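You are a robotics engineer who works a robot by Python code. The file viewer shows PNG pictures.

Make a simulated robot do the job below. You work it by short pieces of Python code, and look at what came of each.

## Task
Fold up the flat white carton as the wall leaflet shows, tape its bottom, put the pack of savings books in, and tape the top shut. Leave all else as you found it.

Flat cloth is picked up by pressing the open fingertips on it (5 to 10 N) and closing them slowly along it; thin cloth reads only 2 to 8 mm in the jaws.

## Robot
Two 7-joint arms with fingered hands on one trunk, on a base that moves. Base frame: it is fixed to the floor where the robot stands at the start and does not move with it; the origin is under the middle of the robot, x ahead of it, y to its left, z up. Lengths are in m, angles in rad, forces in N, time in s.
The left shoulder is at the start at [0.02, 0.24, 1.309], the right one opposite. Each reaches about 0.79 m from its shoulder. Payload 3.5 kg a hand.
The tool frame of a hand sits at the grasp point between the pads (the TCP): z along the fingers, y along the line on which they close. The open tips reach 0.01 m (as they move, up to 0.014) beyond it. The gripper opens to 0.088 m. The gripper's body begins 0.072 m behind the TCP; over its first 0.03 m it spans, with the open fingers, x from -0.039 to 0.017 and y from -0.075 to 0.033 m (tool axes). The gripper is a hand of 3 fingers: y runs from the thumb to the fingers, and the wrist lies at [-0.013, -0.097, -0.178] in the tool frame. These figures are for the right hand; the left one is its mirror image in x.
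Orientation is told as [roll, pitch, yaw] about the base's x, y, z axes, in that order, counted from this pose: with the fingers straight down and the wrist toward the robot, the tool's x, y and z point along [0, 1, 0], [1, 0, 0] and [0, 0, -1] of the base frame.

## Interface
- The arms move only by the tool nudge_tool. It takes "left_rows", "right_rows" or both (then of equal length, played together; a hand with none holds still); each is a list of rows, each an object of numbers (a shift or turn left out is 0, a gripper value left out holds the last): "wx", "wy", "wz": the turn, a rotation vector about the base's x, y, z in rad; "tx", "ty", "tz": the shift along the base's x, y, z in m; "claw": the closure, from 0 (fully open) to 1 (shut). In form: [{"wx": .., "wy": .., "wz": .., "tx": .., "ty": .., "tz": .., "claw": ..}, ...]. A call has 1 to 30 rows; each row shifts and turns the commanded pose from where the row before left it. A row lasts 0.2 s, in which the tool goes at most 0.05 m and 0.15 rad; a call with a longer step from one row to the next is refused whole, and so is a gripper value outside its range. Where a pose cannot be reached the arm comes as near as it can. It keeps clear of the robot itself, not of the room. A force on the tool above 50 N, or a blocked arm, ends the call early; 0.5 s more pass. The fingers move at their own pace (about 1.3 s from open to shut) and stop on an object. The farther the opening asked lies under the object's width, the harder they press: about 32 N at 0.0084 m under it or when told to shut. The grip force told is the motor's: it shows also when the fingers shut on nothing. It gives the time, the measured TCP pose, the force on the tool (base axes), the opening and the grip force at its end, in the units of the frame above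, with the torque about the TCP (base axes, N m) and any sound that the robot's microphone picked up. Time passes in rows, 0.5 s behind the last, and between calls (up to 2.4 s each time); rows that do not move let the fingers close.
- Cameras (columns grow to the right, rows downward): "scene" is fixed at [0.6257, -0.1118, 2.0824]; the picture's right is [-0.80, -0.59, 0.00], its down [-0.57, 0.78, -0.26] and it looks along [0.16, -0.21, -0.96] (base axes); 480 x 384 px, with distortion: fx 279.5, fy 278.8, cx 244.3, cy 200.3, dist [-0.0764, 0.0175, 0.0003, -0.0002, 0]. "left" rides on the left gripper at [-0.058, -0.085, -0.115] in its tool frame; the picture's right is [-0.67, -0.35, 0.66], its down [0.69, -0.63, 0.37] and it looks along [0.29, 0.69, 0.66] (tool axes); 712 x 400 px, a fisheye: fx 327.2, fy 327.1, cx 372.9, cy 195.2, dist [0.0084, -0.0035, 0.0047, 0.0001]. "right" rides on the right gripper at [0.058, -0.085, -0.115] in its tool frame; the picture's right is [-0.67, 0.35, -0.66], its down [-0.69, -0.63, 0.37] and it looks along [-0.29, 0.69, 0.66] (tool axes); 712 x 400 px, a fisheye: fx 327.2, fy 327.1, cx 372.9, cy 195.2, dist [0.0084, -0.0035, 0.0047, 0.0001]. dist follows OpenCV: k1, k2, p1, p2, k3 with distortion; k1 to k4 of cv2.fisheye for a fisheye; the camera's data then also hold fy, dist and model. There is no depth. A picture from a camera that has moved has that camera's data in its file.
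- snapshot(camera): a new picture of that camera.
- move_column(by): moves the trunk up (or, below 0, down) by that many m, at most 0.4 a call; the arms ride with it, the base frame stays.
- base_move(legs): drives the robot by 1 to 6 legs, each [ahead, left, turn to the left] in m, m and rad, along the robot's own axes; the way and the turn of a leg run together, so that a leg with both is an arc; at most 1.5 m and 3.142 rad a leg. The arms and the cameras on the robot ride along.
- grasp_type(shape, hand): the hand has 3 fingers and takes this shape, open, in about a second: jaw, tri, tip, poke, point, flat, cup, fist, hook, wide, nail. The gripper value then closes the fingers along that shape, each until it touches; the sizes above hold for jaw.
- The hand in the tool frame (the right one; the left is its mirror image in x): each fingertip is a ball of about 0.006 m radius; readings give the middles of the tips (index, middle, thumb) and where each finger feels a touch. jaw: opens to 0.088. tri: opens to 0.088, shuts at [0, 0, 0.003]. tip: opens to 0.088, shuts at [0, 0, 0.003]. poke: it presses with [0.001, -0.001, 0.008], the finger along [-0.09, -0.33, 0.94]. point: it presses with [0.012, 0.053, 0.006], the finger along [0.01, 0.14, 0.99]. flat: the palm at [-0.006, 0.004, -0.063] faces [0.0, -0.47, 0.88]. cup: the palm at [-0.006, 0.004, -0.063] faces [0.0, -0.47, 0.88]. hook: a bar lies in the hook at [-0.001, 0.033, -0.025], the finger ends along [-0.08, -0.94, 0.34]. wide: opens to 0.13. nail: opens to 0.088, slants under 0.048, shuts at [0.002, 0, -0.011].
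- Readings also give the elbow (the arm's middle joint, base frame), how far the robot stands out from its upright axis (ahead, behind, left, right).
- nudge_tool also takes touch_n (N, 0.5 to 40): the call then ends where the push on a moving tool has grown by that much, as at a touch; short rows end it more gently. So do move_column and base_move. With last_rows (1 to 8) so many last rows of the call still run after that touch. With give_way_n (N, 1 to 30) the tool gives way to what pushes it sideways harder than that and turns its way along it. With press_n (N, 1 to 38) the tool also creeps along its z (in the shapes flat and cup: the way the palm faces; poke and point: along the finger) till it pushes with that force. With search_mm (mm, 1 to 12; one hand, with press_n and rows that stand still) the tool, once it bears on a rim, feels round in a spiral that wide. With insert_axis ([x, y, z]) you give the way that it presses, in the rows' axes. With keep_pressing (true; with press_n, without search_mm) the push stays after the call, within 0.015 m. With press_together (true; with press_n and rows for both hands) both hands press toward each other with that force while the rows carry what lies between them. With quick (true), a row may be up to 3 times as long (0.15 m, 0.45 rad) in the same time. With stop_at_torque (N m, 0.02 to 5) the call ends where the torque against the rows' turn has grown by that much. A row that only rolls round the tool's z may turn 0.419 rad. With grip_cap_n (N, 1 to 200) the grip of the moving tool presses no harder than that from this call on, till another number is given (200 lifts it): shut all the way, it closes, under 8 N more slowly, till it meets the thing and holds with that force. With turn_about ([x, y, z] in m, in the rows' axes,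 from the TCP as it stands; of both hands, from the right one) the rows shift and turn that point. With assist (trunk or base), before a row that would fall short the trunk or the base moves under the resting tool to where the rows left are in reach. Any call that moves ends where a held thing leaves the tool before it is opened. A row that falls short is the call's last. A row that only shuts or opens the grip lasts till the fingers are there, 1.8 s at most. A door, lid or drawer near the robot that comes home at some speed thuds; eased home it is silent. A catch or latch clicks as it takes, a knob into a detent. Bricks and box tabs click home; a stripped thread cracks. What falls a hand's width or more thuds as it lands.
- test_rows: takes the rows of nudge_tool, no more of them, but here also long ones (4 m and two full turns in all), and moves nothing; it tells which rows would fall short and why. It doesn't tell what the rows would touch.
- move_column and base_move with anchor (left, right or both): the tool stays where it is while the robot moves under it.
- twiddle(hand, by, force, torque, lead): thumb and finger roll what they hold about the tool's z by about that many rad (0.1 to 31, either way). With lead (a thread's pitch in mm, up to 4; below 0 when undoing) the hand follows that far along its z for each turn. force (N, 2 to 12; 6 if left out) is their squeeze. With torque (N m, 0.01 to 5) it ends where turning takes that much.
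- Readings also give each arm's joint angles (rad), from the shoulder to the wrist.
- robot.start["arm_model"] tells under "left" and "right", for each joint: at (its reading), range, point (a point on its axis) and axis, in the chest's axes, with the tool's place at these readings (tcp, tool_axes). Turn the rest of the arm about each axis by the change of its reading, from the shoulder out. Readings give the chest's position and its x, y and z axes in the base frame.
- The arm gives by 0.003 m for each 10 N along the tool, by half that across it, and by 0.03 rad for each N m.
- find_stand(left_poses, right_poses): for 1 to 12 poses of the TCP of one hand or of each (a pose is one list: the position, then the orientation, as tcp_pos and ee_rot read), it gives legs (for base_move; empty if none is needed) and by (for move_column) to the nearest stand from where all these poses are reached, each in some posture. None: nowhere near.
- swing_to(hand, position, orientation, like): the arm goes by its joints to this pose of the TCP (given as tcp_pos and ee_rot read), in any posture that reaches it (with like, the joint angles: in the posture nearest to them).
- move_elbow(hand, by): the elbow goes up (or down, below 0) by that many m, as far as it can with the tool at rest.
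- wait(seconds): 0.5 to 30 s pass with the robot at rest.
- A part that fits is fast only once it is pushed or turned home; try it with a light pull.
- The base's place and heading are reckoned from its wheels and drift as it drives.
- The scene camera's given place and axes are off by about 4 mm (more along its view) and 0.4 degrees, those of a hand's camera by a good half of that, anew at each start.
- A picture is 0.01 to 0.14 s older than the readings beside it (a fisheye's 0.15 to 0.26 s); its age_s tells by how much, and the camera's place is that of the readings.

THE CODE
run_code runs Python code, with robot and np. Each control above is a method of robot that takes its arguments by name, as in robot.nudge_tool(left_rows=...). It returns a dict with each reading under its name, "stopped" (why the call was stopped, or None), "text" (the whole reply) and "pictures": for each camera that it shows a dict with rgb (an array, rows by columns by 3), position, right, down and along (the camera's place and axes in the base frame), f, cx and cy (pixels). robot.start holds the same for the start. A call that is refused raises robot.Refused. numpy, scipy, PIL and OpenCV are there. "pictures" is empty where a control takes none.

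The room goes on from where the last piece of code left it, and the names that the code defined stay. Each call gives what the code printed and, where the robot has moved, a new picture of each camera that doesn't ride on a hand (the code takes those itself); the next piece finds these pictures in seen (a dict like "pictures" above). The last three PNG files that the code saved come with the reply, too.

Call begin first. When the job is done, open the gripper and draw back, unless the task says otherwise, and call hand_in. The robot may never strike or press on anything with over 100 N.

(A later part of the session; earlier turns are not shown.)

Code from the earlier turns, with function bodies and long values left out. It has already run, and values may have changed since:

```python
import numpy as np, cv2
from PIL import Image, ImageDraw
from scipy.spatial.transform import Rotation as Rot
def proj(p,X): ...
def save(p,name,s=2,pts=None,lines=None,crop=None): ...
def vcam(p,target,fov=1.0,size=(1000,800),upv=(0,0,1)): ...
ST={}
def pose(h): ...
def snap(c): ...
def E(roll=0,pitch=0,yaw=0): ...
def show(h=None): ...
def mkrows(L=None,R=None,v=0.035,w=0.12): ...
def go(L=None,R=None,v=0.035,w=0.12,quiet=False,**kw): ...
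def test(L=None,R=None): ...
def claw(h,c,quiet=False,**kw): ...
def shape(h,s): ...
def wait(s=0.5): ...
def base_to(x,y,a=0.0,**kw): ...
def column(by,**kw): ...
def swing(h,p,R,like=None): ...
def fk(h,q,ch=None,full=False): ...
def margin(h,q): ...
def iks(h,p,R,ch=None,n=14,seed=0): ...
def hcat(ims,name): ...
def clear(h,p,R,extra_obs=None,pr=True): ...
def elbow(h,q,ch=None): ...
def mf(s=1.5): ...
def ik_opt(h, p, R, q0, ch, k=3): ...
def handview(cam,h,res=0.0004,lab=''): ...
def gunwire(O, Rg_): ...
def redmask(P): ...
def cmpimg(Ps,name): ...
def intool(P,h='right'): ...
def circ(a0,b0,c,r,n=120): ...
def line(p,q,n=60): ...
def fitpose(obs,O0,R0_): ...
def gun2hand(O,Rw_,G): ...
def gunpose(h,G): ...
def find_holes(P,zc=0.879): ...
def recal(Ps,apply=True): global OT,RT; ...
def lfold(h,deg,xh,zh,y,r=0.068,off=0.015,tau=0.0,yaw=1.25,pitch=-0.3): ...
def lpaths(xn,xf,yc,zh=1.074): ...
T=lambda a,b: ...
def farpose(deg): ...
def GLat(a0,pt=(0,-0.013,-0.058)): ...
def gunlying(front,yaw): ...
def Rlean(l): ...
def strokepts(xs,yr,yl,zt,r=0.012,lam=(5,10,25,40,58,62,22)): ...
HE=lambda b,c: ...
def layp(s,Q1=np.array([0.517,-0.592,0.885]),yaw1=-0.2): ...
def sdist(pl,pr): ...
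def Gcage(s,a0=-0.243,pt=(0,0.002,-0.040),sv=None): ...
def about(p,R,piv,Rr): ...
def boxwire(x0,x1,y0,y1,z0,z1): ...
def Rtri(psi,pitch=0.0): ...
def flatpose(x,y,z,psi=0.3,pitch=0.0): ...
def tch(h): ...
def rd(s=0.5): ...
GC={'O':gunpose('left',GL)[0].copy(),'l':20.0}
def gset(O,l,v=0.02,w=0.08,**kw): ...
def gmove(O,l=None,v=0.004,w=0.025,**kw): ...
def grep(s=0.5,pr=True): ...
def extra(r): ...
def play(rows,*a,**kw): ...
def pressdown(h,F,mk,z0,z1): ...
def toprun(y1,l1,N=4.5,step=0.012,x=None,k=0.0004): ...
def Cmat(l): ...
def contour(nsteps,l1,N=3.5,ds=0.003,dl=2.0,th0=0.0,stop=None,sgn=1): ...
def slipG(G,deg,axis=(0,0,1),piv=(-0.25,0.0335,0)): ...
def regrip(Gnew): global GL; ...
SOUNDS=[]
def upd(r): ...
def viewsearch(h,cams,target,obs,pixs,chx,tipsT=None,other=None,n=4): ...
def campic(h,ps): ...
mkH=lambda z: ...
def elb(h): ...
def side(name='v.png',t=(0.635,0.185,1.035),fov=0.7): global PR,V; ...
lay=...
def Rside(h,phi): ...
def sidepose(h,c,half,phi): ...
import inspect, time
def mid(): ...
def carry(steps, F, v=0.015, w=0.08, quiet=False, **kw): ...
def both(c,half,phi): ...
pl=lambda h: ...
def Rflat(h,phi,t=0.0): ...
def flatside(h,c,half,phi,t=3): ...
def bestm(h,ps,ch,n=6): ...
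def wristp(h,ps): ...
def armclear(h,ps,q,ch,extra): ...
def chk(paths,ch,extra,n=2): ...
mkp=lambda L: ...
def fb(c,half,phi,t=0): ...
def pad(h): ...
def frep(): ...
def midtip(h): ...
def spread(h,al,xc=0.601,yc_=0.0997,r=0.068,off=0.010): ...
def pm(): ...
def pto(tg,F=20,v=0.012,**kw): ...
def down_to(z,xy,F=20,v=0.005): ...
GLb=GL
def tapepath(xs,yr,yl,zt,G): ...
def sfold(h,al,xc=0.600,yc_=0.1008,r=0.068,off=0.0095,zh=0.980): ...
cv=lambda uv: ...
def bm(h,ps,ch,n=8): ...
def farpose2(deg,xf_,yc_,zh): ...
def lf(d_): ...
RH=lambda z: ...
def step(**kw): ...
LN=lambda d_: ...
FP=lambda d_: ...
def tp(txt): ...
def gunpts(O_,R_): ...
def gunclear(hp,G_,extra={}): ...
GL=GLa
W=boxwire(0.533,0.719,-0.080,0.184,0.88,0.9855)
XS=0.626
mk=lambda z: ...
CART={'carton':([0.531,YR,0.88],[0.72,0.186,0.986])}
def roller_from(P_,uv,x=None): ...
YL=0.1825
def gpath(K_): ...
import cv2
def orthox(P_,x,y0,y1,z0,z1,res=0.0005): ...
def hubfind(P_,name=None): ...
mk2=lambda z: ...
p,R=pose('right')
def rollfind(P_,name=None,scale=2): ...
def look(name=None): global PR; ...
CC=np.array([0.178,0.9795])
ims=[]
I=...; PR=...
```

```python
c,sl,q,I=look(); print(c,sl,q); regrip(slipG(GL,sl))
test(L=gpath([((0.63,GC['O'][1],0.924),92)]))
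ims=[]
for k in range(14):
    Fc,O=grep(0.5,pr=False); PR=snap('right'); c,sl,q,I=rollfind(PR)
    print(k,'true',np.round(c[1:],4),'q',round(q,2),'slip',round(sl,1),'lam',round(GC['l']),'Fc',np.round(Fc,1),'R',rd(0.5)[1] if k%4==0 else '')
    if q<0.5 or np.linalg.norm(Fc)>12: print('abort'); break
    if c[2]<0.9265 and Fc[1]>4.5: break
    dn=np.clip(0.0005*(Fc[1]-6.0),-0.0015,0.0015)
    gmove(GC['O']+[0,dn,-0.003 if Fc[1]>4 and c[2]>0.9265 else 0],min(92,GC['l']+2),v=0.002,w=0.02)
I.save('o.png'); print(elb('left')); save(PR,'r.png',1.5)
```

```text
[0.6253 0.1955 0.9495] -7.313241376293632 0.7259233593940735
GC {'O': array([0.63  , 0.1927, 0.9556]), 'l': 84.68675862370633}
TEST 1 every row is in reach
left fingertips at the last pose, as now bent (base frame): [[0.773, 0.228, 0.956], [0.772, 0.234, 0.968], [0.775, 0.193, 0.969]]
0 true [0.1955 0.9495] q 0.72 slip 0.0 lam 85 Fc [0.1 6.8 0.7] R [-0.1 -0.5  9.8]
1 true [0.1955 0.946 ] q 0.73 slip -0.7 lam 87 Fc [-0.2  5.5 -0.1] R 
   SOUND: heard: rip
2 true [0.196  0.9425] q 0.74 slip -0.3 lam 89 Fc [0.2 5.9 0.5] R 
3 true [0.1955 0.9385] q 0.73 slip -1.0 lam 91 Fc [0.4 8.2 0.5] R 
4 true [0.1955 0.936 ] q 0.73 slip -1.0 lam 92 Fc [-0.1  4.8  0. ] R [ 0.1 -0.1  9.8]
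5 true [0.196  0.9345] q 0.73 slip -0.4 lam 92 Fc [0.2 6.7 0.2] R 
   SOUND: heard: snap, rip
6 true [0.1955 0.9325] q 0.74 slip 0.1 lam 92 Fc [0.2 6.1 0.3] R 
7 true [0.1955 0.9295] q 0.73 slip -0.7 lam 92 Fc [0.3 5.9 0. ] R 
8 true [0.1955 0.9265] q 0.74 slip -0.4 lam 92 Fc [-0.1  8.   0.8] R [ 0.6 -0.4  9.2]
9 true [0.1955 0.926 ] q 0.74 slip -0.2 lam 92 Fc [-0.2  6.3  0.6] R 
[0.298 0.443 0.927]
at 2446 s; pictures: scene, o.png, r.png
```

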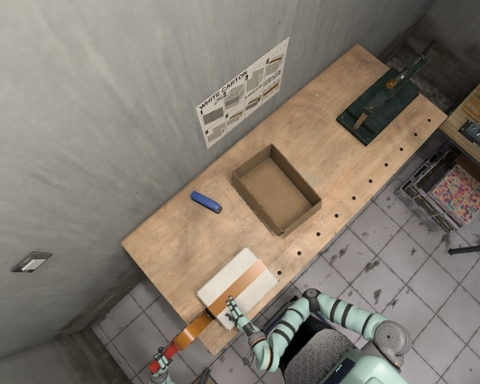

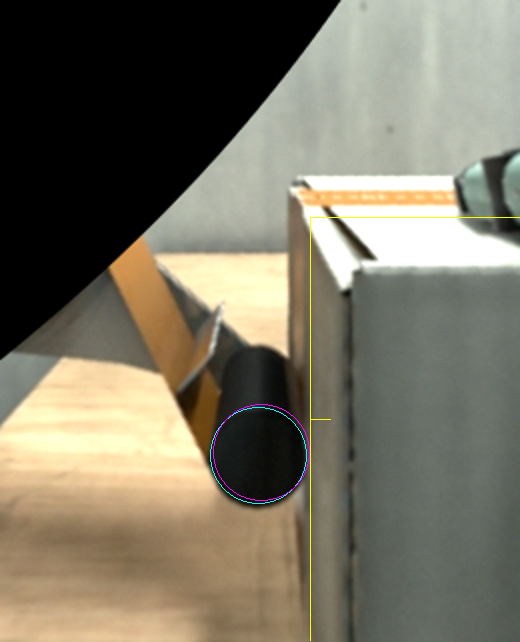

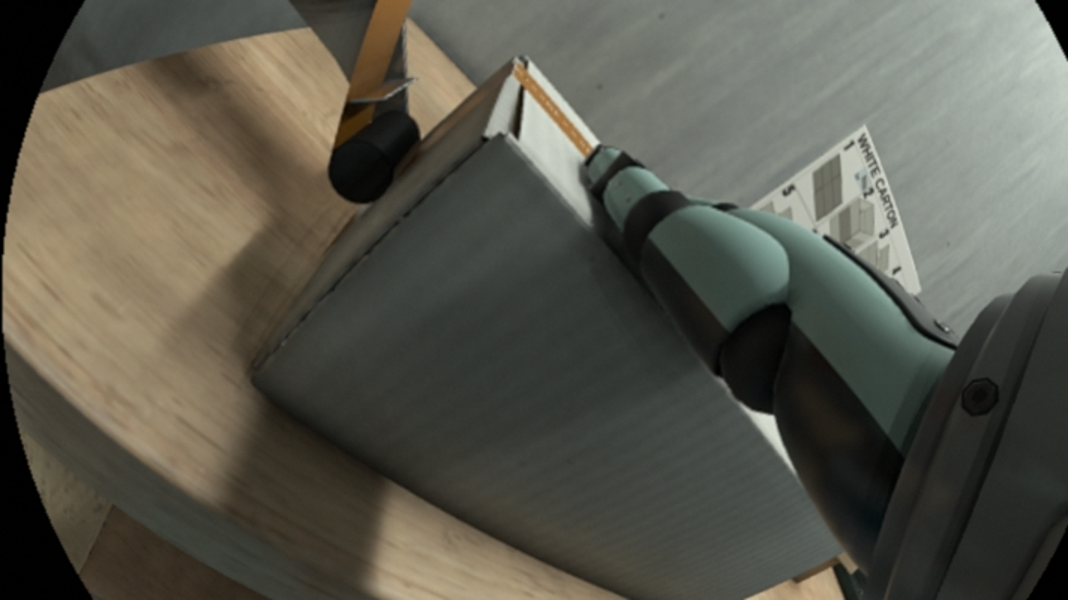

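```python
print(SOUNDS[-8:])
ims=[]
for d_ in (0.006,0.009):
    gmove(GC['O']+[0,d_,0.001],v=0.002); grep(0.7); c,sl,q,I=look(); print(c,sl,q); ims.append(I)
hcat(ims,'c.png')
V=vcam(PR,[0.62,0.195,0.945],0.55,size=(900,900)); V['rgb']=np.clip(V['rgb'].astype(float)*1.7,0,255).astype(np.uint8); save(V,'v.png',1)
```

```text
[(2353.6, 'heard: rip'), (2358.5, 'heard: rip'), (2361.3, 'heard: rip'), (2366.4, 'heard: rip'), (2425.2, 'heard: rip'), (2429.4, 'heard: rip'), (2435.3, 'heard: rip'), (2441.1, 'heard: snap, rip')]
cmd [0.63   0.2007 0.9296] 92 meas [0.6298 0.1981 0.9287] 91.8 Fc [-0.2  0.1  0. ] M [ 0.46 -0.2  -0.03] R [-0.7  0.8  9.7]
[0.6297 0.1985 0.928 ] -0.19070961495359934 0.7213919162750244
cmd [0.63   0.2097 0.9306] 92 meas [0.6301 0.2065 0.9296] 91.8 Fc [ 0.  -0.2 -0.3] M [ 0.5  -0.17  0.  ] R [-0.8  0.4  9.2]
[0.6301 0.2075 0.929 ] -0.18167387612731073 0.8069376349449158
at 2451 s; pictures: scene, c.png, v.png
```

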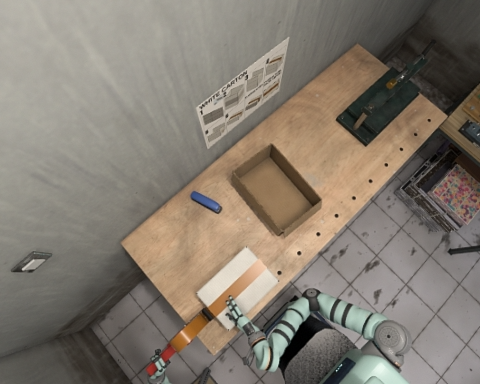

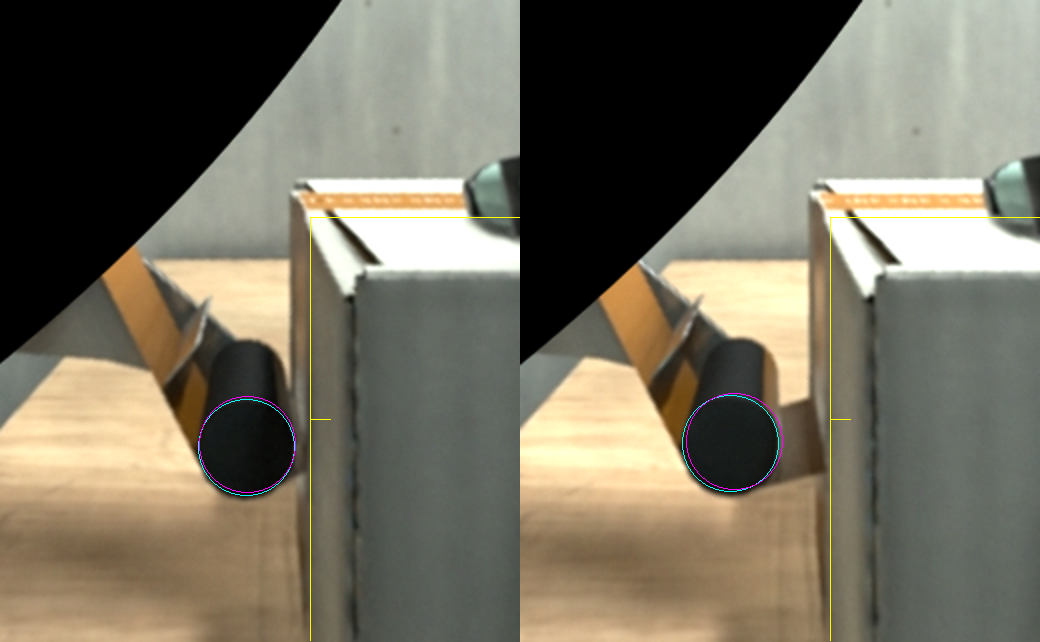

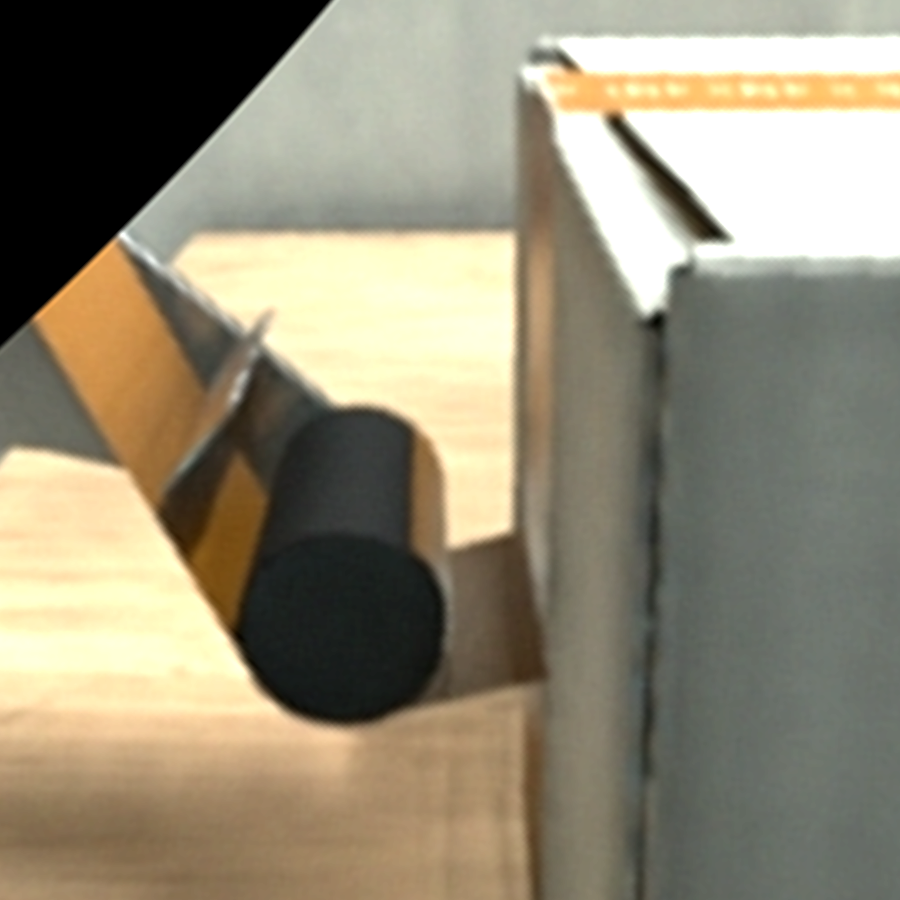

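```python
YL=0.1835
gmove([0.63,YL+0.021,0.948],80,v=0.003,w=0.03); grep()
for l in (65,50,40):
    gmove([0.63,YL+0.022,0.948],l,v=0.003,w=0.04); grep(); c,sl,q,I=look(); print(np.round(c,4),round(sl,1),round(q,2),elb('left'))
    if q>0.6 and abs(sl)<6: regrip(slipG(GL,sl))
I.save('o.png'); save(PR,'r.png',1.5,lines=gunwire(*gunpose('left',GL)))
```

```text
cmd [0.63   0.2045 0.948 ] 80 meas [0.6287 0.2037 0.9471] 79.8 Fc [-0.3  0.1 -0.7] M [ 0.41 -0.15  0.  ] R [-0.6  0.4 10.6]
cmd [0.63   0.2055 0.948 ] 65 meas [0.6289 0.2032 0.9475] 64.7 Fc [ 0.2 -0.1 -0.3] M [ 0.39 -0.16  0.  ] R [-0.8  0.5 10.3]
[0.629  0.2075 0.958 ] 1.5 0.67 [0.279 0.506 0.989]
GC {'O': array([0.63  , 0.2019, 0.9538]), 'l': 66.54888861529241}
cmd [0.63   0.2055 0.948 ] 50 meas [0.6297 0.205  0.9484] 49.7 Fc [ 0.2 -0.1  0.1] M [ 0.33 -0.2  -0.02] R [-1.2  0.1  9.5]
[0.6299 0.212  0.939 ] -2.6 0.72 [0.285 0.524 1.045]
GC {'O': array([0.63  , 0.214 , 0.9406]), 'l': 47.437773099003}
cmd [0.63   0.2055 0.948 ] 40 meas [0.6279 0.2043 0.9459] 39.5 Fc [-0.1 -0.3  0. ] M [ 0.26 -0.18  0.  ] R [-1.4  0.7  9.4]
[0.6278 0.2035 0.947 ] 0.3 0.65 [0.296 0.525 1.075]
GC {'O': array([0.63  , 0.2045, 0.9487]), 'l': 40.2756782950741}
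at 2463 s; pictures: scene, o.png, r.png
```

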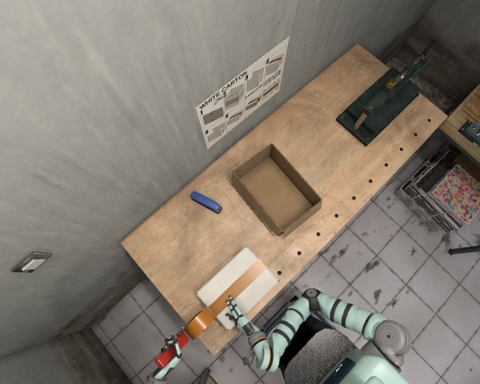

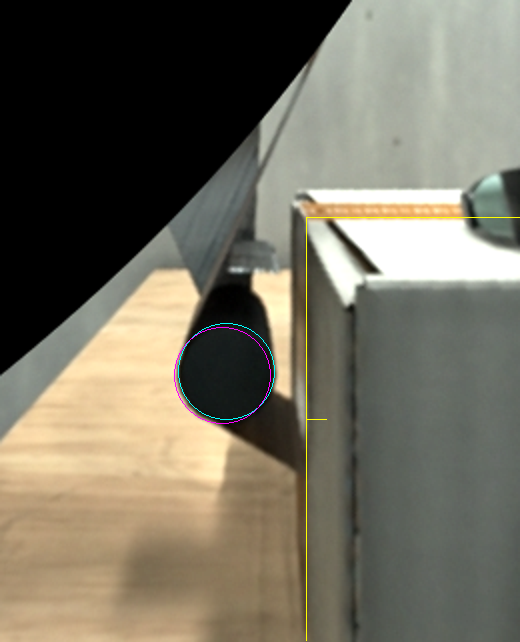

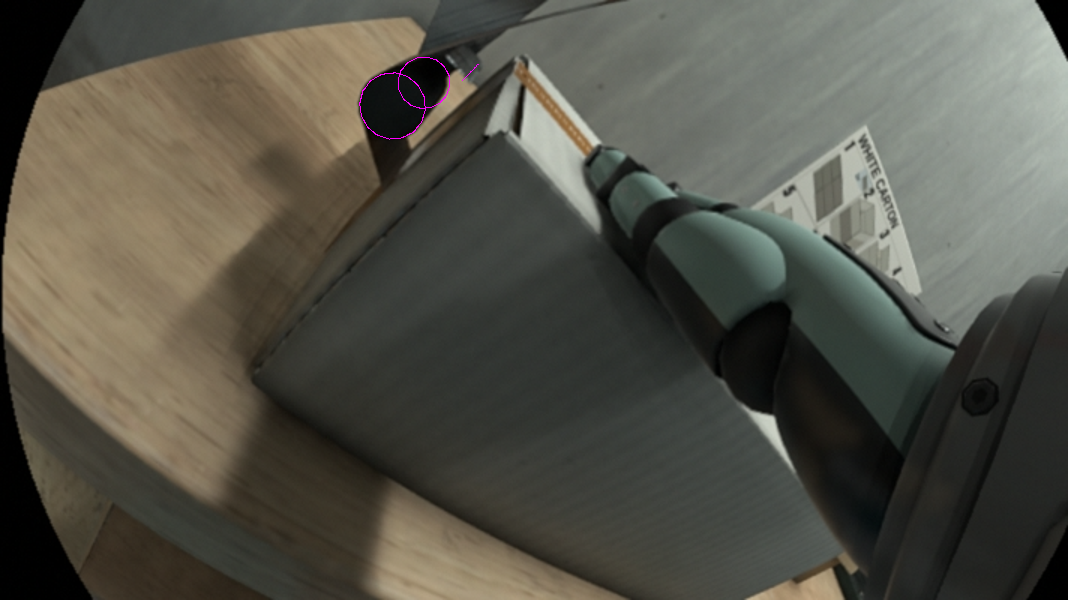

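```python
n0=len(SOUNDS)
gmove([0.63,YL+0.019,0.9485],33,v=0.002,w=0.03); grep()
for k in range(12):
    gmove(GC['O']+[0,-0.0015,0],v=0.0015); Fc,O=grep(0.7)
    if len(SOUNDS)>n0 or Fc[1]>3.0 or abs(Fc[2])>4: break
c,sl,q,I=look('o.png'); print(c,sl,q); save(PR,'r.png',1.5)
```

```text
cmd [0.63   0.2025 0.9485] 33 meas [0.6319 0.2001 0.9472] 32.7 Fc [ 0.   0.3 -0.5] M [ 0.24 -0.16  0.01] R [-0.7  0.5  9.7]
cmd [0.63   0.201  0.9485] 33 meas [0.631  0.1996 0.9478] 32.5 Fc [ 0.2  0.7 -0.2] M [ 0.27 -0.15  0.01] R [-0.5  0.2  9.9]
cmd [0.63   0.1995 0.9485] 33 meas [0.6311 0.1992 0.9471] 32.5 Fc [-0.3  0.8  0. ] M [ 0.33 -0.16 -0.03] R [0.1 0.2 9.6]
cmd [0.63   0.198  0.9485] 33 meas [0.6298 0.1977 0.9469] 32.3 Fc [ 0.   1.2 -0.2] M [ 0.43 -0.14 -0.08] R [-0.1  0.1  9.6]
cmd [0.63   0.1965 0.9485] 33 meas [0.6297 0.1973 0.9474] 32.3 Fc [0.  1.8 0.6] M [ 0.49 -0.15 -0.07] R [ 0.4 -0.1  9.1]
cmd [0.63   0.195  0.9485] 33 meas [0.6298 0.1963 0.9466] 32.3 Fc [-0.1  1.2 -0.5] M [ 0.47 -0.19 -0.12] R [-0.6  0.1  9.9]
   SOUND: heard: snap
cmd [0.63   0.1935 0.9485] 33 meas [0.6291 0.1958 0.9477] 32.0 Fc [-0.1  2.2  0.4] M [ 0.65 -0.15 -0.14] R [ 0.1 -0.1  9.9]
[0.6291 0.201  0.945 ] -1.3225561888854067 0.7512334585189819
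at 2473 s; pictures: scene, o.png, r.png
```

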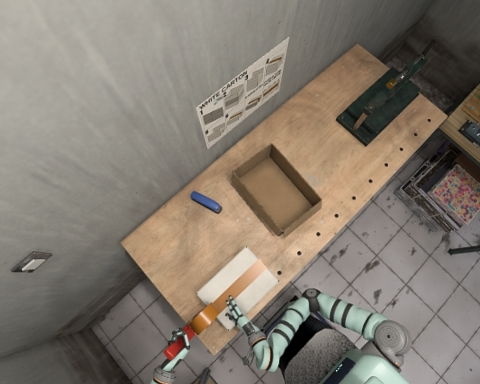

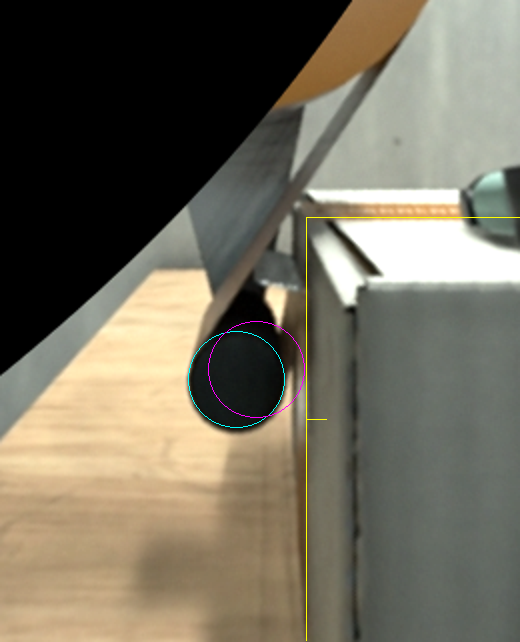

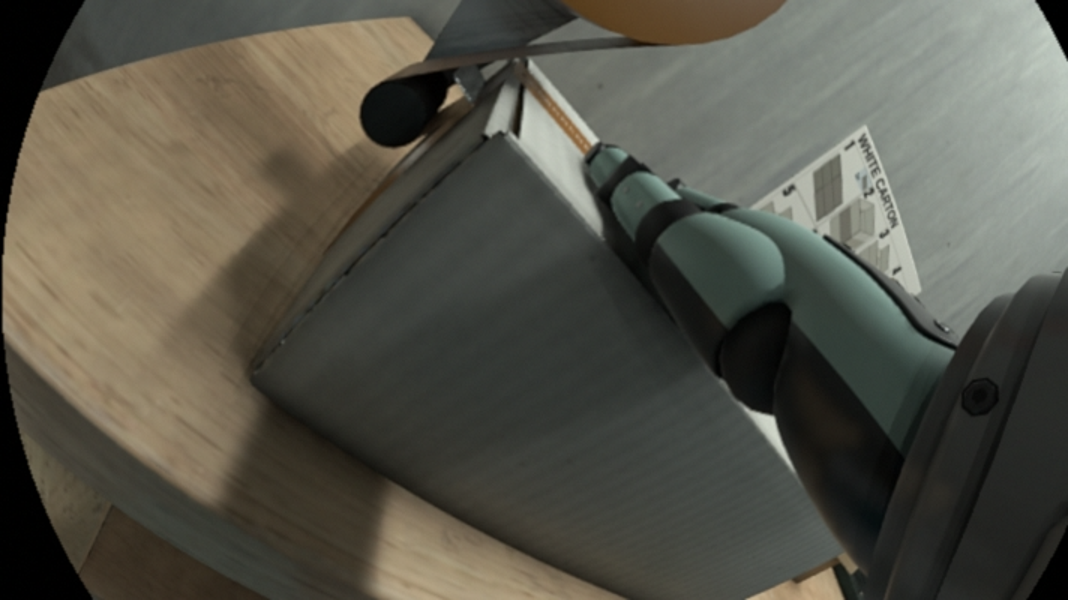

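```python
gmove(GC['O']+[0,0.012,0],v=0.003); gmove(GC['O']+[0,0.012,0.005],28,v=0.004); grep()
c,sl,q,I=look('o.png'); print(c,sl,q,elb('left'))
if q>0.6 and abs(sl)<5: regrip(slipG(GL,sl))
gset([0.66,0.215,1.06],22,v=0.012); print(elb('left'))
p,R=pose('right'); go(R=[(p+[0,0,0.02],R)],v=0.003,quiet=True); go(R=[(p+[-0.02,0,0.06],R)],v=0.008,quiet=True)
wait(2.0); PR=snap('right'); save(PR,'r.png',1.5); print(SOUNDS[-3:])
```

```text
cmd [0.63   0.2175 0.9535] 28 meas [0.6305 0.2168 0.9534] 27.8 Fc [-0.1  0.  -0.1] M [ 0.19 -0.21  0.  ] R [ 0.1  0.2 10.1]
[0.6306 0.218  0.9535] -0.22807886839948455 0.7566490769386292 [0.311 0.525 1.12 ]
GC {'O': array([0.63  , 0.2184, 0.9532]), 'l': 27.771921131600465}
[0.363 0.475 1.191]
[(2435.3, 'heard: rip'), (2441.1, 'heard: snap, rip'), (2471.9, 'heard: snap')]
at 2484 s; pictures: scene, o.png, r.png
```

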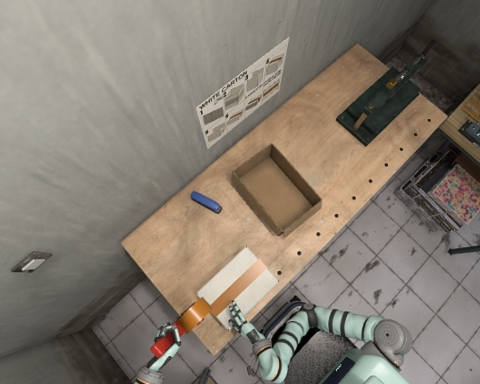

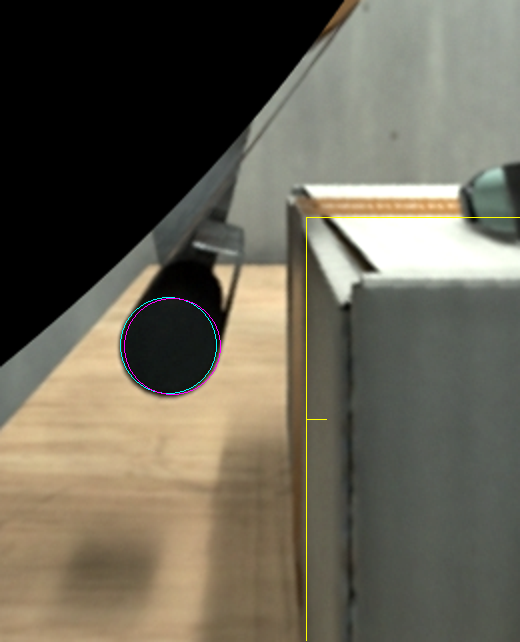

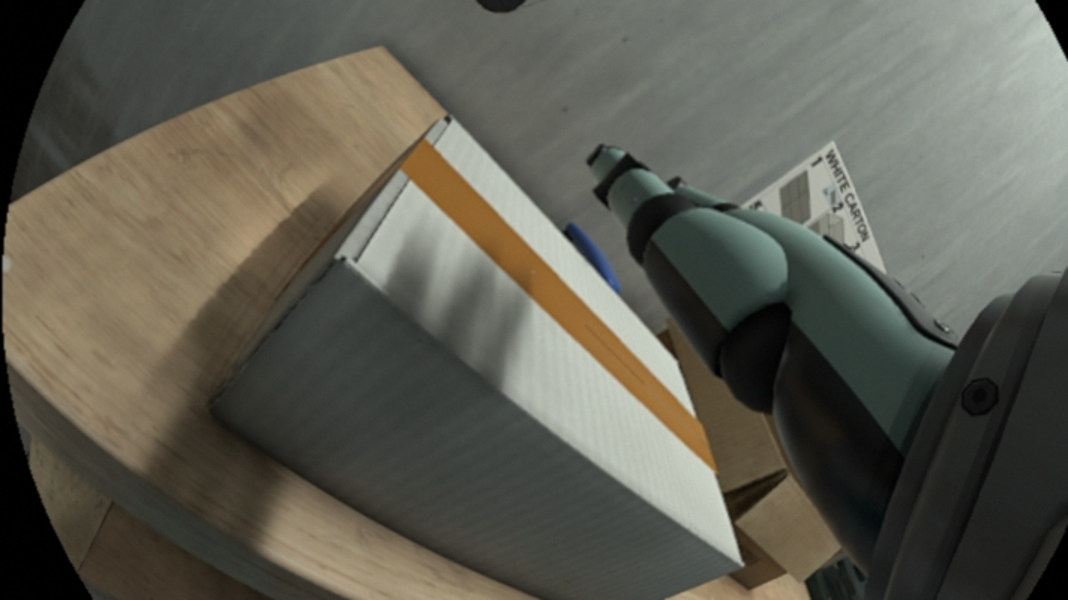

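```python
column(0.16,anchor='both'); print(ST['stopped']); print(elb('left'),elb('right'))
gset([0.70,0.16,1.10],12,v=0.015); show()
for psi,x_,y_,z_,pt in [(-0.45,0.56,0.19,1.03,0.25),(-0.6,0.56,0.17,1.03,0.25),(-0.3,0.56,0.22,1.03,0.2),(-0.75,0.58,0.16,1.04,0.3)]:
    ps=flatpose(x_,y_,z_,psi,pt); cam=ps[0]+ps[1]@np.array([0.058,-0.085,-0.115]); M_=ps[1]@pose('right')[1].T
    Pv_=dict(PR); Pv_.update(position=cam,right=M_@PR['right'],down=M_@PR['down'],along=M_@PR['along'])
    print(psi,np.round(cam,3),np.round(proj(Pv_,np.array([[0.626,0.184,0.985],[0.626,0.184,0.88]]))).tolist(),sdist(pose('left'),ps),clear('right',*ps,extra_obs=CART,pr=False))
    r=robot.test_rows(right_rows=mkrows(R=[ps],v=0.05,w=0.15)['right']); print('   ',r['text'].split('\n')[0][:200])
```

```text
chest [0.0576 0.0264 1.2866] [-0.363, 0.092]
None
[0.323 0.477 1.274] [ 0.337 -0.158  1.103]
left p [0.7411 0.1464 1.3397] rpy [ 1.308  0.347 -2.091] F [-0.3  0.4 -4. ] M [ 0.08 -0.17  0.04] w 0.0001 g 0.0 fist q [ 1.48  0.86 -0.87  1.1  -1.35  1.11  0.47]
right p [0.5263 0.1125 0.9973] rpy [-0.056 -0.412 -0.144] F [ 0.9 -0.5 -0.3] M [-0.   -0.03 -0.01] w 0.0804 g 0.1 flat q [ 0.93  0.02 -1.21  1.55  0.59 -2.26  2.29]
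-0.45 [0.428 0.292 1.08 ] [[335.0, 116.0], [253.0, 187.0]] (np.float64(0.272), 'wrist', 'wrist') (0.068, 'carton', 'knuckle')
    every row is in reach
-0.6 [0.445 0.29  1.08 ] [[305.0, 95.0], [225.0, 174.0]] (np.float64(0.264), 'wrist', 'wrist') (0.068, 'carton', 'knuckle')
    right hand would fall short: row 4 (row 4: the arm would meet the robot's body; short by 0.007 m and 0.052 rad; the last pose is in reach with the trunk moved by -0.1 m; with assist the robot looks fo
-0.3 [0.413 0.302 1.072] [[367.0, 152.0], [282.0, 216.0]] (np.float64(0.286), 'wrist', 'wrist') (0.07, 'carton', 'knuckle')
    right hand would fall short: row 2 (row 2: the arm would meet the robot's body; short by 0.02 m and 0.035 rad; the last pose is in reach with the trunk moved by -0.05 m; with assist the robot looks fo
-0.75 [0.486 0.294 1.099] [[281.0, 113.0], [207.0, 191.0]] (np.float64(0.224), 'wrist', 'wrist') (0.071, 'carton', 'thumbbase')
    right hand would fall short: row 5 (row 5: the arm would meet the robot's body; short by 0.013 m and 0.122 rad; no clear posture reaches the last pose from here; it does with the base 0.071 m ahead an
at 2490 s; pictures: scene
```

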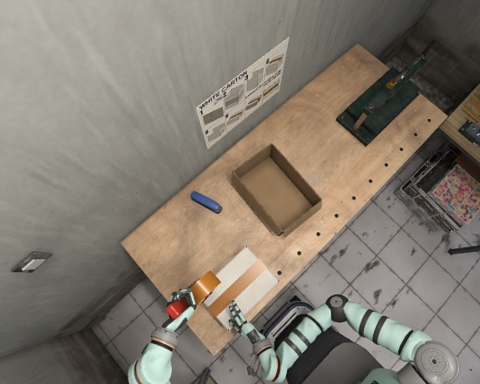

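```python
go(R=[flatpose(0.56,0.19,1.03,-0.45,0.25)],v=0.012,w=0.06,touch_n=3); wait(0.7)
PR=snap('right')
def orthoy(P_,y,x0,x1,z0,z1,name,flip=False,res=0.00025,gain=1.8):
    xs_=np.arange(x0,x1,res); xs_=xs_[::-1] if flip else xs_; zs=np.arange(z1,z0,-res); X,Z=np.meshgrid(xs_,zs)
    U=proj(P_,np.c_[X.ravel(),np.full(X.size,y),Z.ravel()]).reshape(*X.shape,2).astype(np.float32)
    im=cv2.remap(P_['rgb'],U[...,0],U[...,1],cv2.INTER_CUBIC); I=Image.fromarray(np.clip(im.astype(float)*gain,0,255).astype(np.uint8)); d_=ImageDraw.Draw(I)
    for z in np.arange(0.88,1.0,0.01): v=(z1-z)/res; d_.line([0,v,14,v],fill=(255,0,0)); d_.text((16,v-5),'%.2f'%z,fill=(255,0,0))
    for x in np.arange(0.54,0.72,0.02): u=abs(x-xs_[0])/res; d_.line([u,0,u,12],fill=(255,0,0)); d_.text((u+2,12),'%.2f'%x,fill=(255,0,0))
    if name: I.save(name)
    return I
orthoy(PR,0.1835,0.51,0.74,0.865,1.005,'o.png',flip=True)
V=vcam(PR,[0.61,0.17,0.94],0.85,size=(1000,800)); save(V,'v.png',1)
```

```text
>> right hand out of reach, approached as far as the arm can: row 6 (row 6: the arm would meet the robot's body; short by 0.01 m and 0.035 rad) | right joints allow a turn about the tool's z of: [0.0, -2.967]
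left p [0.7424 0.1465 1.3395] rpy [ 1.308  0.347 -2.091] F [-0.1  0.1 -4.3] M [ 0.07 -0.19  0.02] w 0.0001 g 0.1 fist q [ 1.47  0.86 -0.87  1.11 -1.35  1.11  0.47]
right p [0.5098 0.1682 0.9957] rpy [-0.049 -0.312 -0.354] F [ 0.4 -0.7 -0.7] M [0.03 0.02 0.01] w 0.0804 g 0.0 flat q [ 1.03 -0.26 -1.14  1.17  0.77 -2.4   2.52]
Traceback (most recent call last):
  File "code312", line 1, in <module>
    go(R=[flatpose(0.56,0.19,1.03,-0.45,0.25)],v=0.012,w=0.06,touch_n=3); wait(0.7)
    ~~^^^^^^^^^^^^^^^^^^^^^^^^^^^^^^^^^^^^^^^^^^^^^^^^^^^^^^^^^^^^^^^^^^
  File "code156", line 4, in play
    return _play(rows,*a,**kw)
  File "code16", line 11, in play
    show(); raise Halt(str(r['stopped']))
            ^^^^^^^^^^^^^^^^^^^^^^^^^^^^^
Halt: None
at 2493 s; pictures: scene
```

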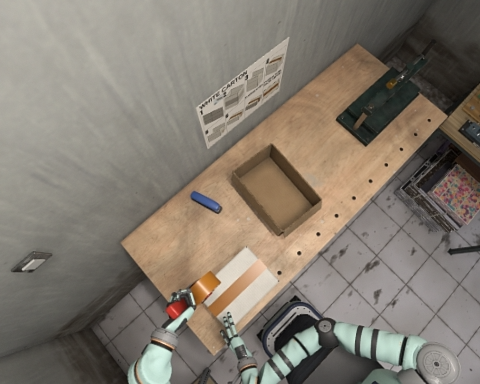

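```python
wait(0.7)
PR=snap('right'); print(np.round(PR['position'],3))
def orthoy(P_,y,x0,x1,z0,z1,name,flip=False,res=0.00025,gain=1.8):
    xs_=np.arange(x0,x1,res); xs_=xs_[::-1] if flip else xs_; zs=np.arange(z1,z0,-res); X,Z=np.meshgrid(xs_,zs)
    U=proj(P_,np.c_[X.ravel(),np.full(X.size,y),Z.ravel()]).reshape(*X.shape,2).astype(np.float32)
    im=cv2.remap(P_['rgb'],U[...,0],U[...,1],cv2.INTER_CUBIC); I=Image.fromarray(np.clip(im.astype(float)*gain,0,255).astype(np.uint8)); d_=ImageDraw.Draw(I)
    for z in np.arange(0.88,1.0,0.01): v=(z1-z)/res; d_.line([0,v,14,v],fill=(255,0,0)); d_.text((16,v-5),'%.2f'%z,fill=(255,0,0))
    for x in np.arange(0.54,0.72,0.02): u=abs(x-xs_[0])/res; d_.line([u,0,u,12],fill=(255,0,0)); d_.text((u+2,12),'%.2f'%x,fill=(255,0,0))
    if name: I.save(name)
    return I
orthoy(PR,0.1835,0.51,0.74,0.865,1.005,'o.png',flip=True)
V=vcam(PR,[0.61,0.17,0.94],0.85,size=(1000,800)); V['rgb']=np.clip(V['rgb'].astype(float)*1.4,0,255).astype(np.uint8); save(V,'v.png',1)
```

```text
[0.424 0.267 1.076]
at 2493 s; pictures: scene, o.png, v.png
```

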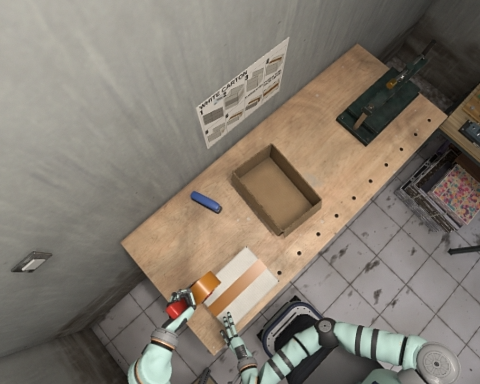

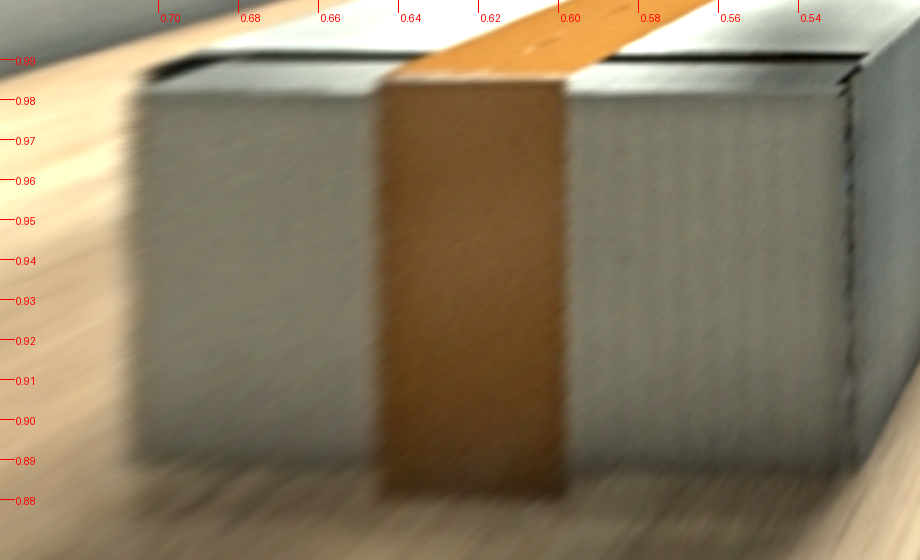

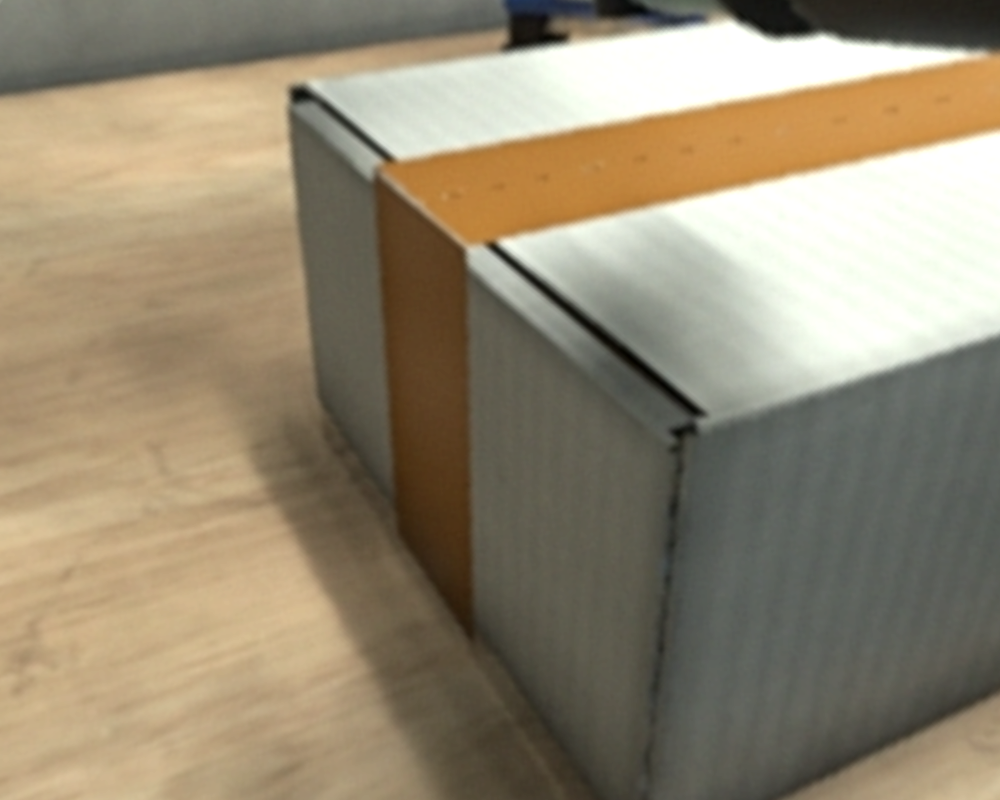

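```python
way=[flatpose(0.58,0.10,1.06,0.0,0.15),flatpose(0.60,-0.02,1.10,0.35,0.1),(np.array([0.55,-0.20,1.10]),E(0,-0.3,0.9))]
test(R=way)
go(R=way,v=0.015,w=0.08,touch_n=4); shape('right','jaw'); claw('right',1,grip_cap_n=10,quiet=True); wait(0.7)
PR=snap('right'); print(np.round(PR['position'],3),np.round(find_holes(PR),4))
orthoy(PR,-0.0815,0.51,0.74,0.865,1.005,'o.png',gain=1.4)
V=vcam(PR,[0.62,0.0,0.95],0.85,size=(1000,800)); save(V,'v.png',1)
```

```text
TEST 6 every row is in reach
right fingertips at the last pose, as now bent (base frame): [[0.556, -0.308, 1.145], [0.575, -0.318, 1.142], [0.512, -0.31, 1.153]]
   >> right joints allow a turn about the tool's z of: [1.92, -5.061]
right p [ 0.5474 -0.2021  1.0998] rpy [-0.004 -0.298  0.896] F [ 0.1 -0.2 -0.4] M [-0.02  0.    0.01] w 0.0804 g 0.0 flat q [ 1.92  1.4  -2.32  1.96  0.43  0.2   1.13]
[ 0.43  -0.256  1.185] [[ 0.5435 -0.1162]
 [ 0.5428 -0.2357]]
at 2516 s; pictures: scene, o.png, v.png
```

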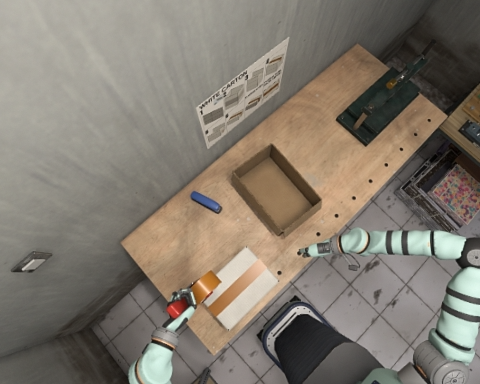

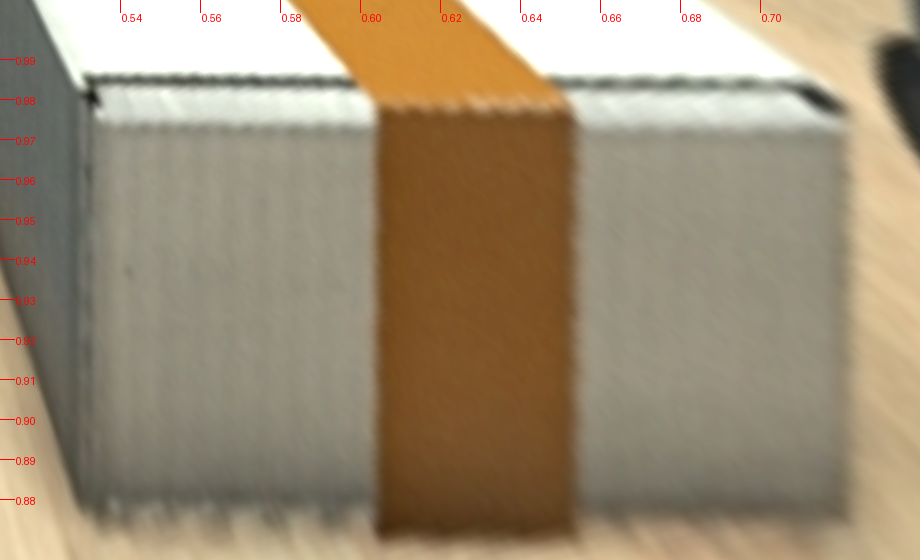

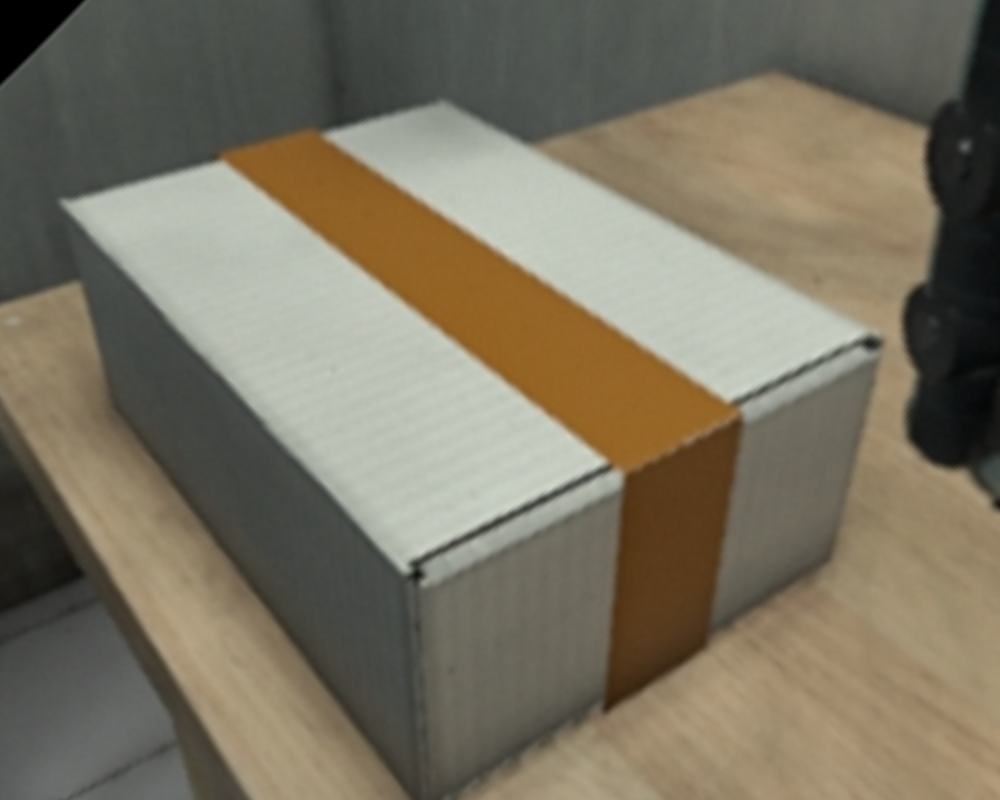

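```python
gset([0.60,0.03,1.12],15,v=0.02)
go(R=[(np.array([0.52,-0.27,1.17]),E(0,-0.3,0.9))],v=0.02,touch_n=4,quiet=True); print(ST['right_joint angles'],elb('right'))
column(0.055,anchor='both'); print(ST['stopped'])
p,R=pose('right'); q0=np.array(ST['right_joint angles'])
S=[ik_opt('right',p,R,q,None,10)[0] for q in iks('right',p,R,None,20) if q[5]<0 and q[4]>0]; S.sort(key=lambda q:abs(q[2]+0.1)-margin('right',q)); q1=S[0]; print(np.round(q0,2),np.round(q1,2))
for s in np.linspace(0,1,6):
    q=q0+(q1-q0)*s; o=fk('right',q); print('  ',np.round(o[0],3),np.round(elbow('right',q),2),clear('right',o[0],o[1],extra_obs=CART,pr=False),sdist(pose('left'),o[:2])[0])
```

```text
[2.304, 1.634, -2.588, 1.951, -0.239, 0.492, 1.618] [ 0.193 -0.468  1.442]
chest [0.0502 0.0236 1.3418] [-0.418, 0.037]
None
[ 1.94  1.6  -2.35  1.93 -0.09  0.41  1.43] [ 0.29  1.02  0.02  1.9   1.98 -1.38 -0.11]
   [ 0.519 -0.269  1.173] [ 0.21 -0.47  1.47] (0.243, 'brown', 'thumbbase') 0.3
   [ 0.591 -0.215  1.197] [ 0.25 -0.47  1.44] (0.232, 'brown', 'thumbbase') 0.236
   [ 0.624 -0.184  1.203] [ 0.27 -0.46  1.39] (0.227, 'brown', 'thumbbase') 0.204
   [ 0.62  -0.183  1.191] [ 0.27 -0.46  1.32] (0.221, 'brown', 'thumbbase') 0.206
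   [ 0.583 -0.21   1.177] [ 0.24 -0.47  1.26] (0.221, 'brown', 'thumbbase') 0.235
   [ 0.521 -0.268  1.171] [ 0.19 -0.47  1.2 ] (0.24, 'brown', 'thumbbase') 0.3
at 2525 s; pictures: scene
```

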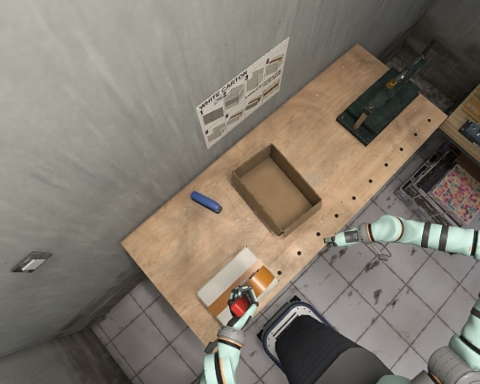

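```python
swing('right',p,R,q1); print(ST['stopped'],elb('right'))
gset([0.56,0.0,1.12],20,v=0.02)
go(R=[(np.array([0.50,-0.25,1.18]),E(0,-0.3,0.9))],v=0.02,quiet=True)
base_to(0.02,-0.33,0.0,anchor='left'); print(ST['stopped']); assert not ST['stopped']
gset([0.56,-0.34,1.12],20,v=0.02); show(); print(elb('left'),elb('right'))
```

```text
right p [ 0.5204 -0.268   1.1687] rpy [-0.    -0.301  0.907] F [0.2 0.2 0.5] M [-0.   -0.02 -0.01] w 0.0001 g 9.5 jaw q [ 0.28  1.05 -0.    1.91  1.98 -1.33 -0.13]
None [ 0.182 -0.471  1.208]
base (array([ 0.0222, -0.3296]), np.float64(-0.012782500272222663)) [0.58, 0.246, 0.572, 0.579]
None
left p [ 0.6019 -0.3221  1.3572] rpy [ 1.381  0.222 -2.064] F [-0.4 -0.2 -3.8] M [ 0.1  -0.18 -0.02] w 0.0001 g 0.0 fist q [ 1.34  0.88 -0.95  1.63 -1.56  0.61  1.17]
right p [ 0.4384 -0.6112  1.1809] rpy [-0.001 -0.298  0.891] F [-0.1  0.8 -0.5] M [-0.02  0.    0.  ] w 0.0001 g 10.1 jaw q [ 0.24  1.09  0.01  2.02  1.96 -1.3  -0.04]
[0.317 0.053 1.36 ] [ 0.106 -0.834  1.217]
at 2542 s; pictures: scene
```

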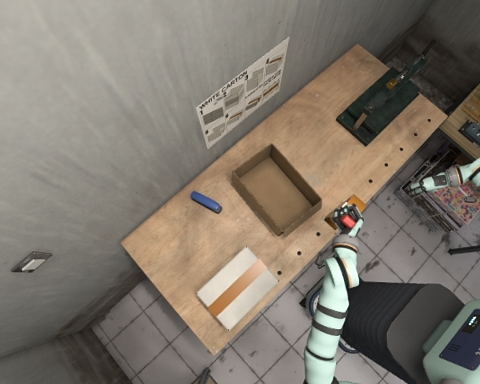

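```python
go(R=[(np.array([0.45,-0.54,1.19]),E(0,-0.3,0.9))],v=0.02,quiet=True)
base_to(0.005,-0.675,0.0,anchor='left'); print(ST['stopped']); assert not ST['stopped']
gset([0.58,-0.58,1.12],30,v=0.02); wait(1.0)
PR=snap('right'); PL=snap('left'); print(np.round(find_holes(PR),4))
save(PR,'r.png',1.5,lines=gunwire(*gunpose('left',GL)))
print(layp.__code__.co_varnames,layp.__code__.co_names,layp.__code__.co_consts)
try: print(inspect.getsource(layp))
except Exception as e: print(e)
print([ (np.round(p+R@GLb[0],3).tolist(),np.round(Rot.from_matrix(R@GLb[1]).as_euler('xyz'),2).tolist()) for p,R in lay])
```

```text
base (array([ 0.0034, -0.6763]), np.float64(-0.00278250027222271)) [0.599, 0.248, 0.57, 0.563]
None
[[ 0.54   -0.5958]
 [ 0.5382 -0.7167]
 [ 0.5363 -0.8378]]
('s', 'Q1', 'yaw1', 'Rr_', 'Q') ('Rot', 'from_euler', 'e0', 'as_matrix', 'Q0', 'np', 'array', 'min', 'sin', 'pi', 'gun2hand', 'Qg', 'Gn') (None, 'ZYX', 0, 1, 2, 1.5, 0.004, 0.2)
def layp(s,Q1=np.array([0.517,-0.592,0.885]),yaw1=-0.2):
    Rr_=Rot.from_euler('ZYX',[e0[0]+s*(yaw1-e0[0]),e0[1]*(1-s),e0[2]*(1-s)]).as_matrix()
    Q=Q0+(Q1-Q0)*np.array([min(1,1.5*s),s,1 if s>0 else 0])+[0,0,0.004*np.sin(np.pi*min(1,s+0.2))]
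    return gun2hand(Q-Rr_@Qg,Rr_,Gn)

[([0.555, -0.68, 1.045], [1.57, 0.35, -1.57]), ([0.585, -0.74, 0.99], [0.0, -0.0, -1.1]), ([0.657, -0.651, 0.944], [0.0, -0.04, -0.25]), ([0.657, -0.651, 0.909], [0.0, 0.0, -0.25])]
at 2555 s; pictures: scene, r.png
```

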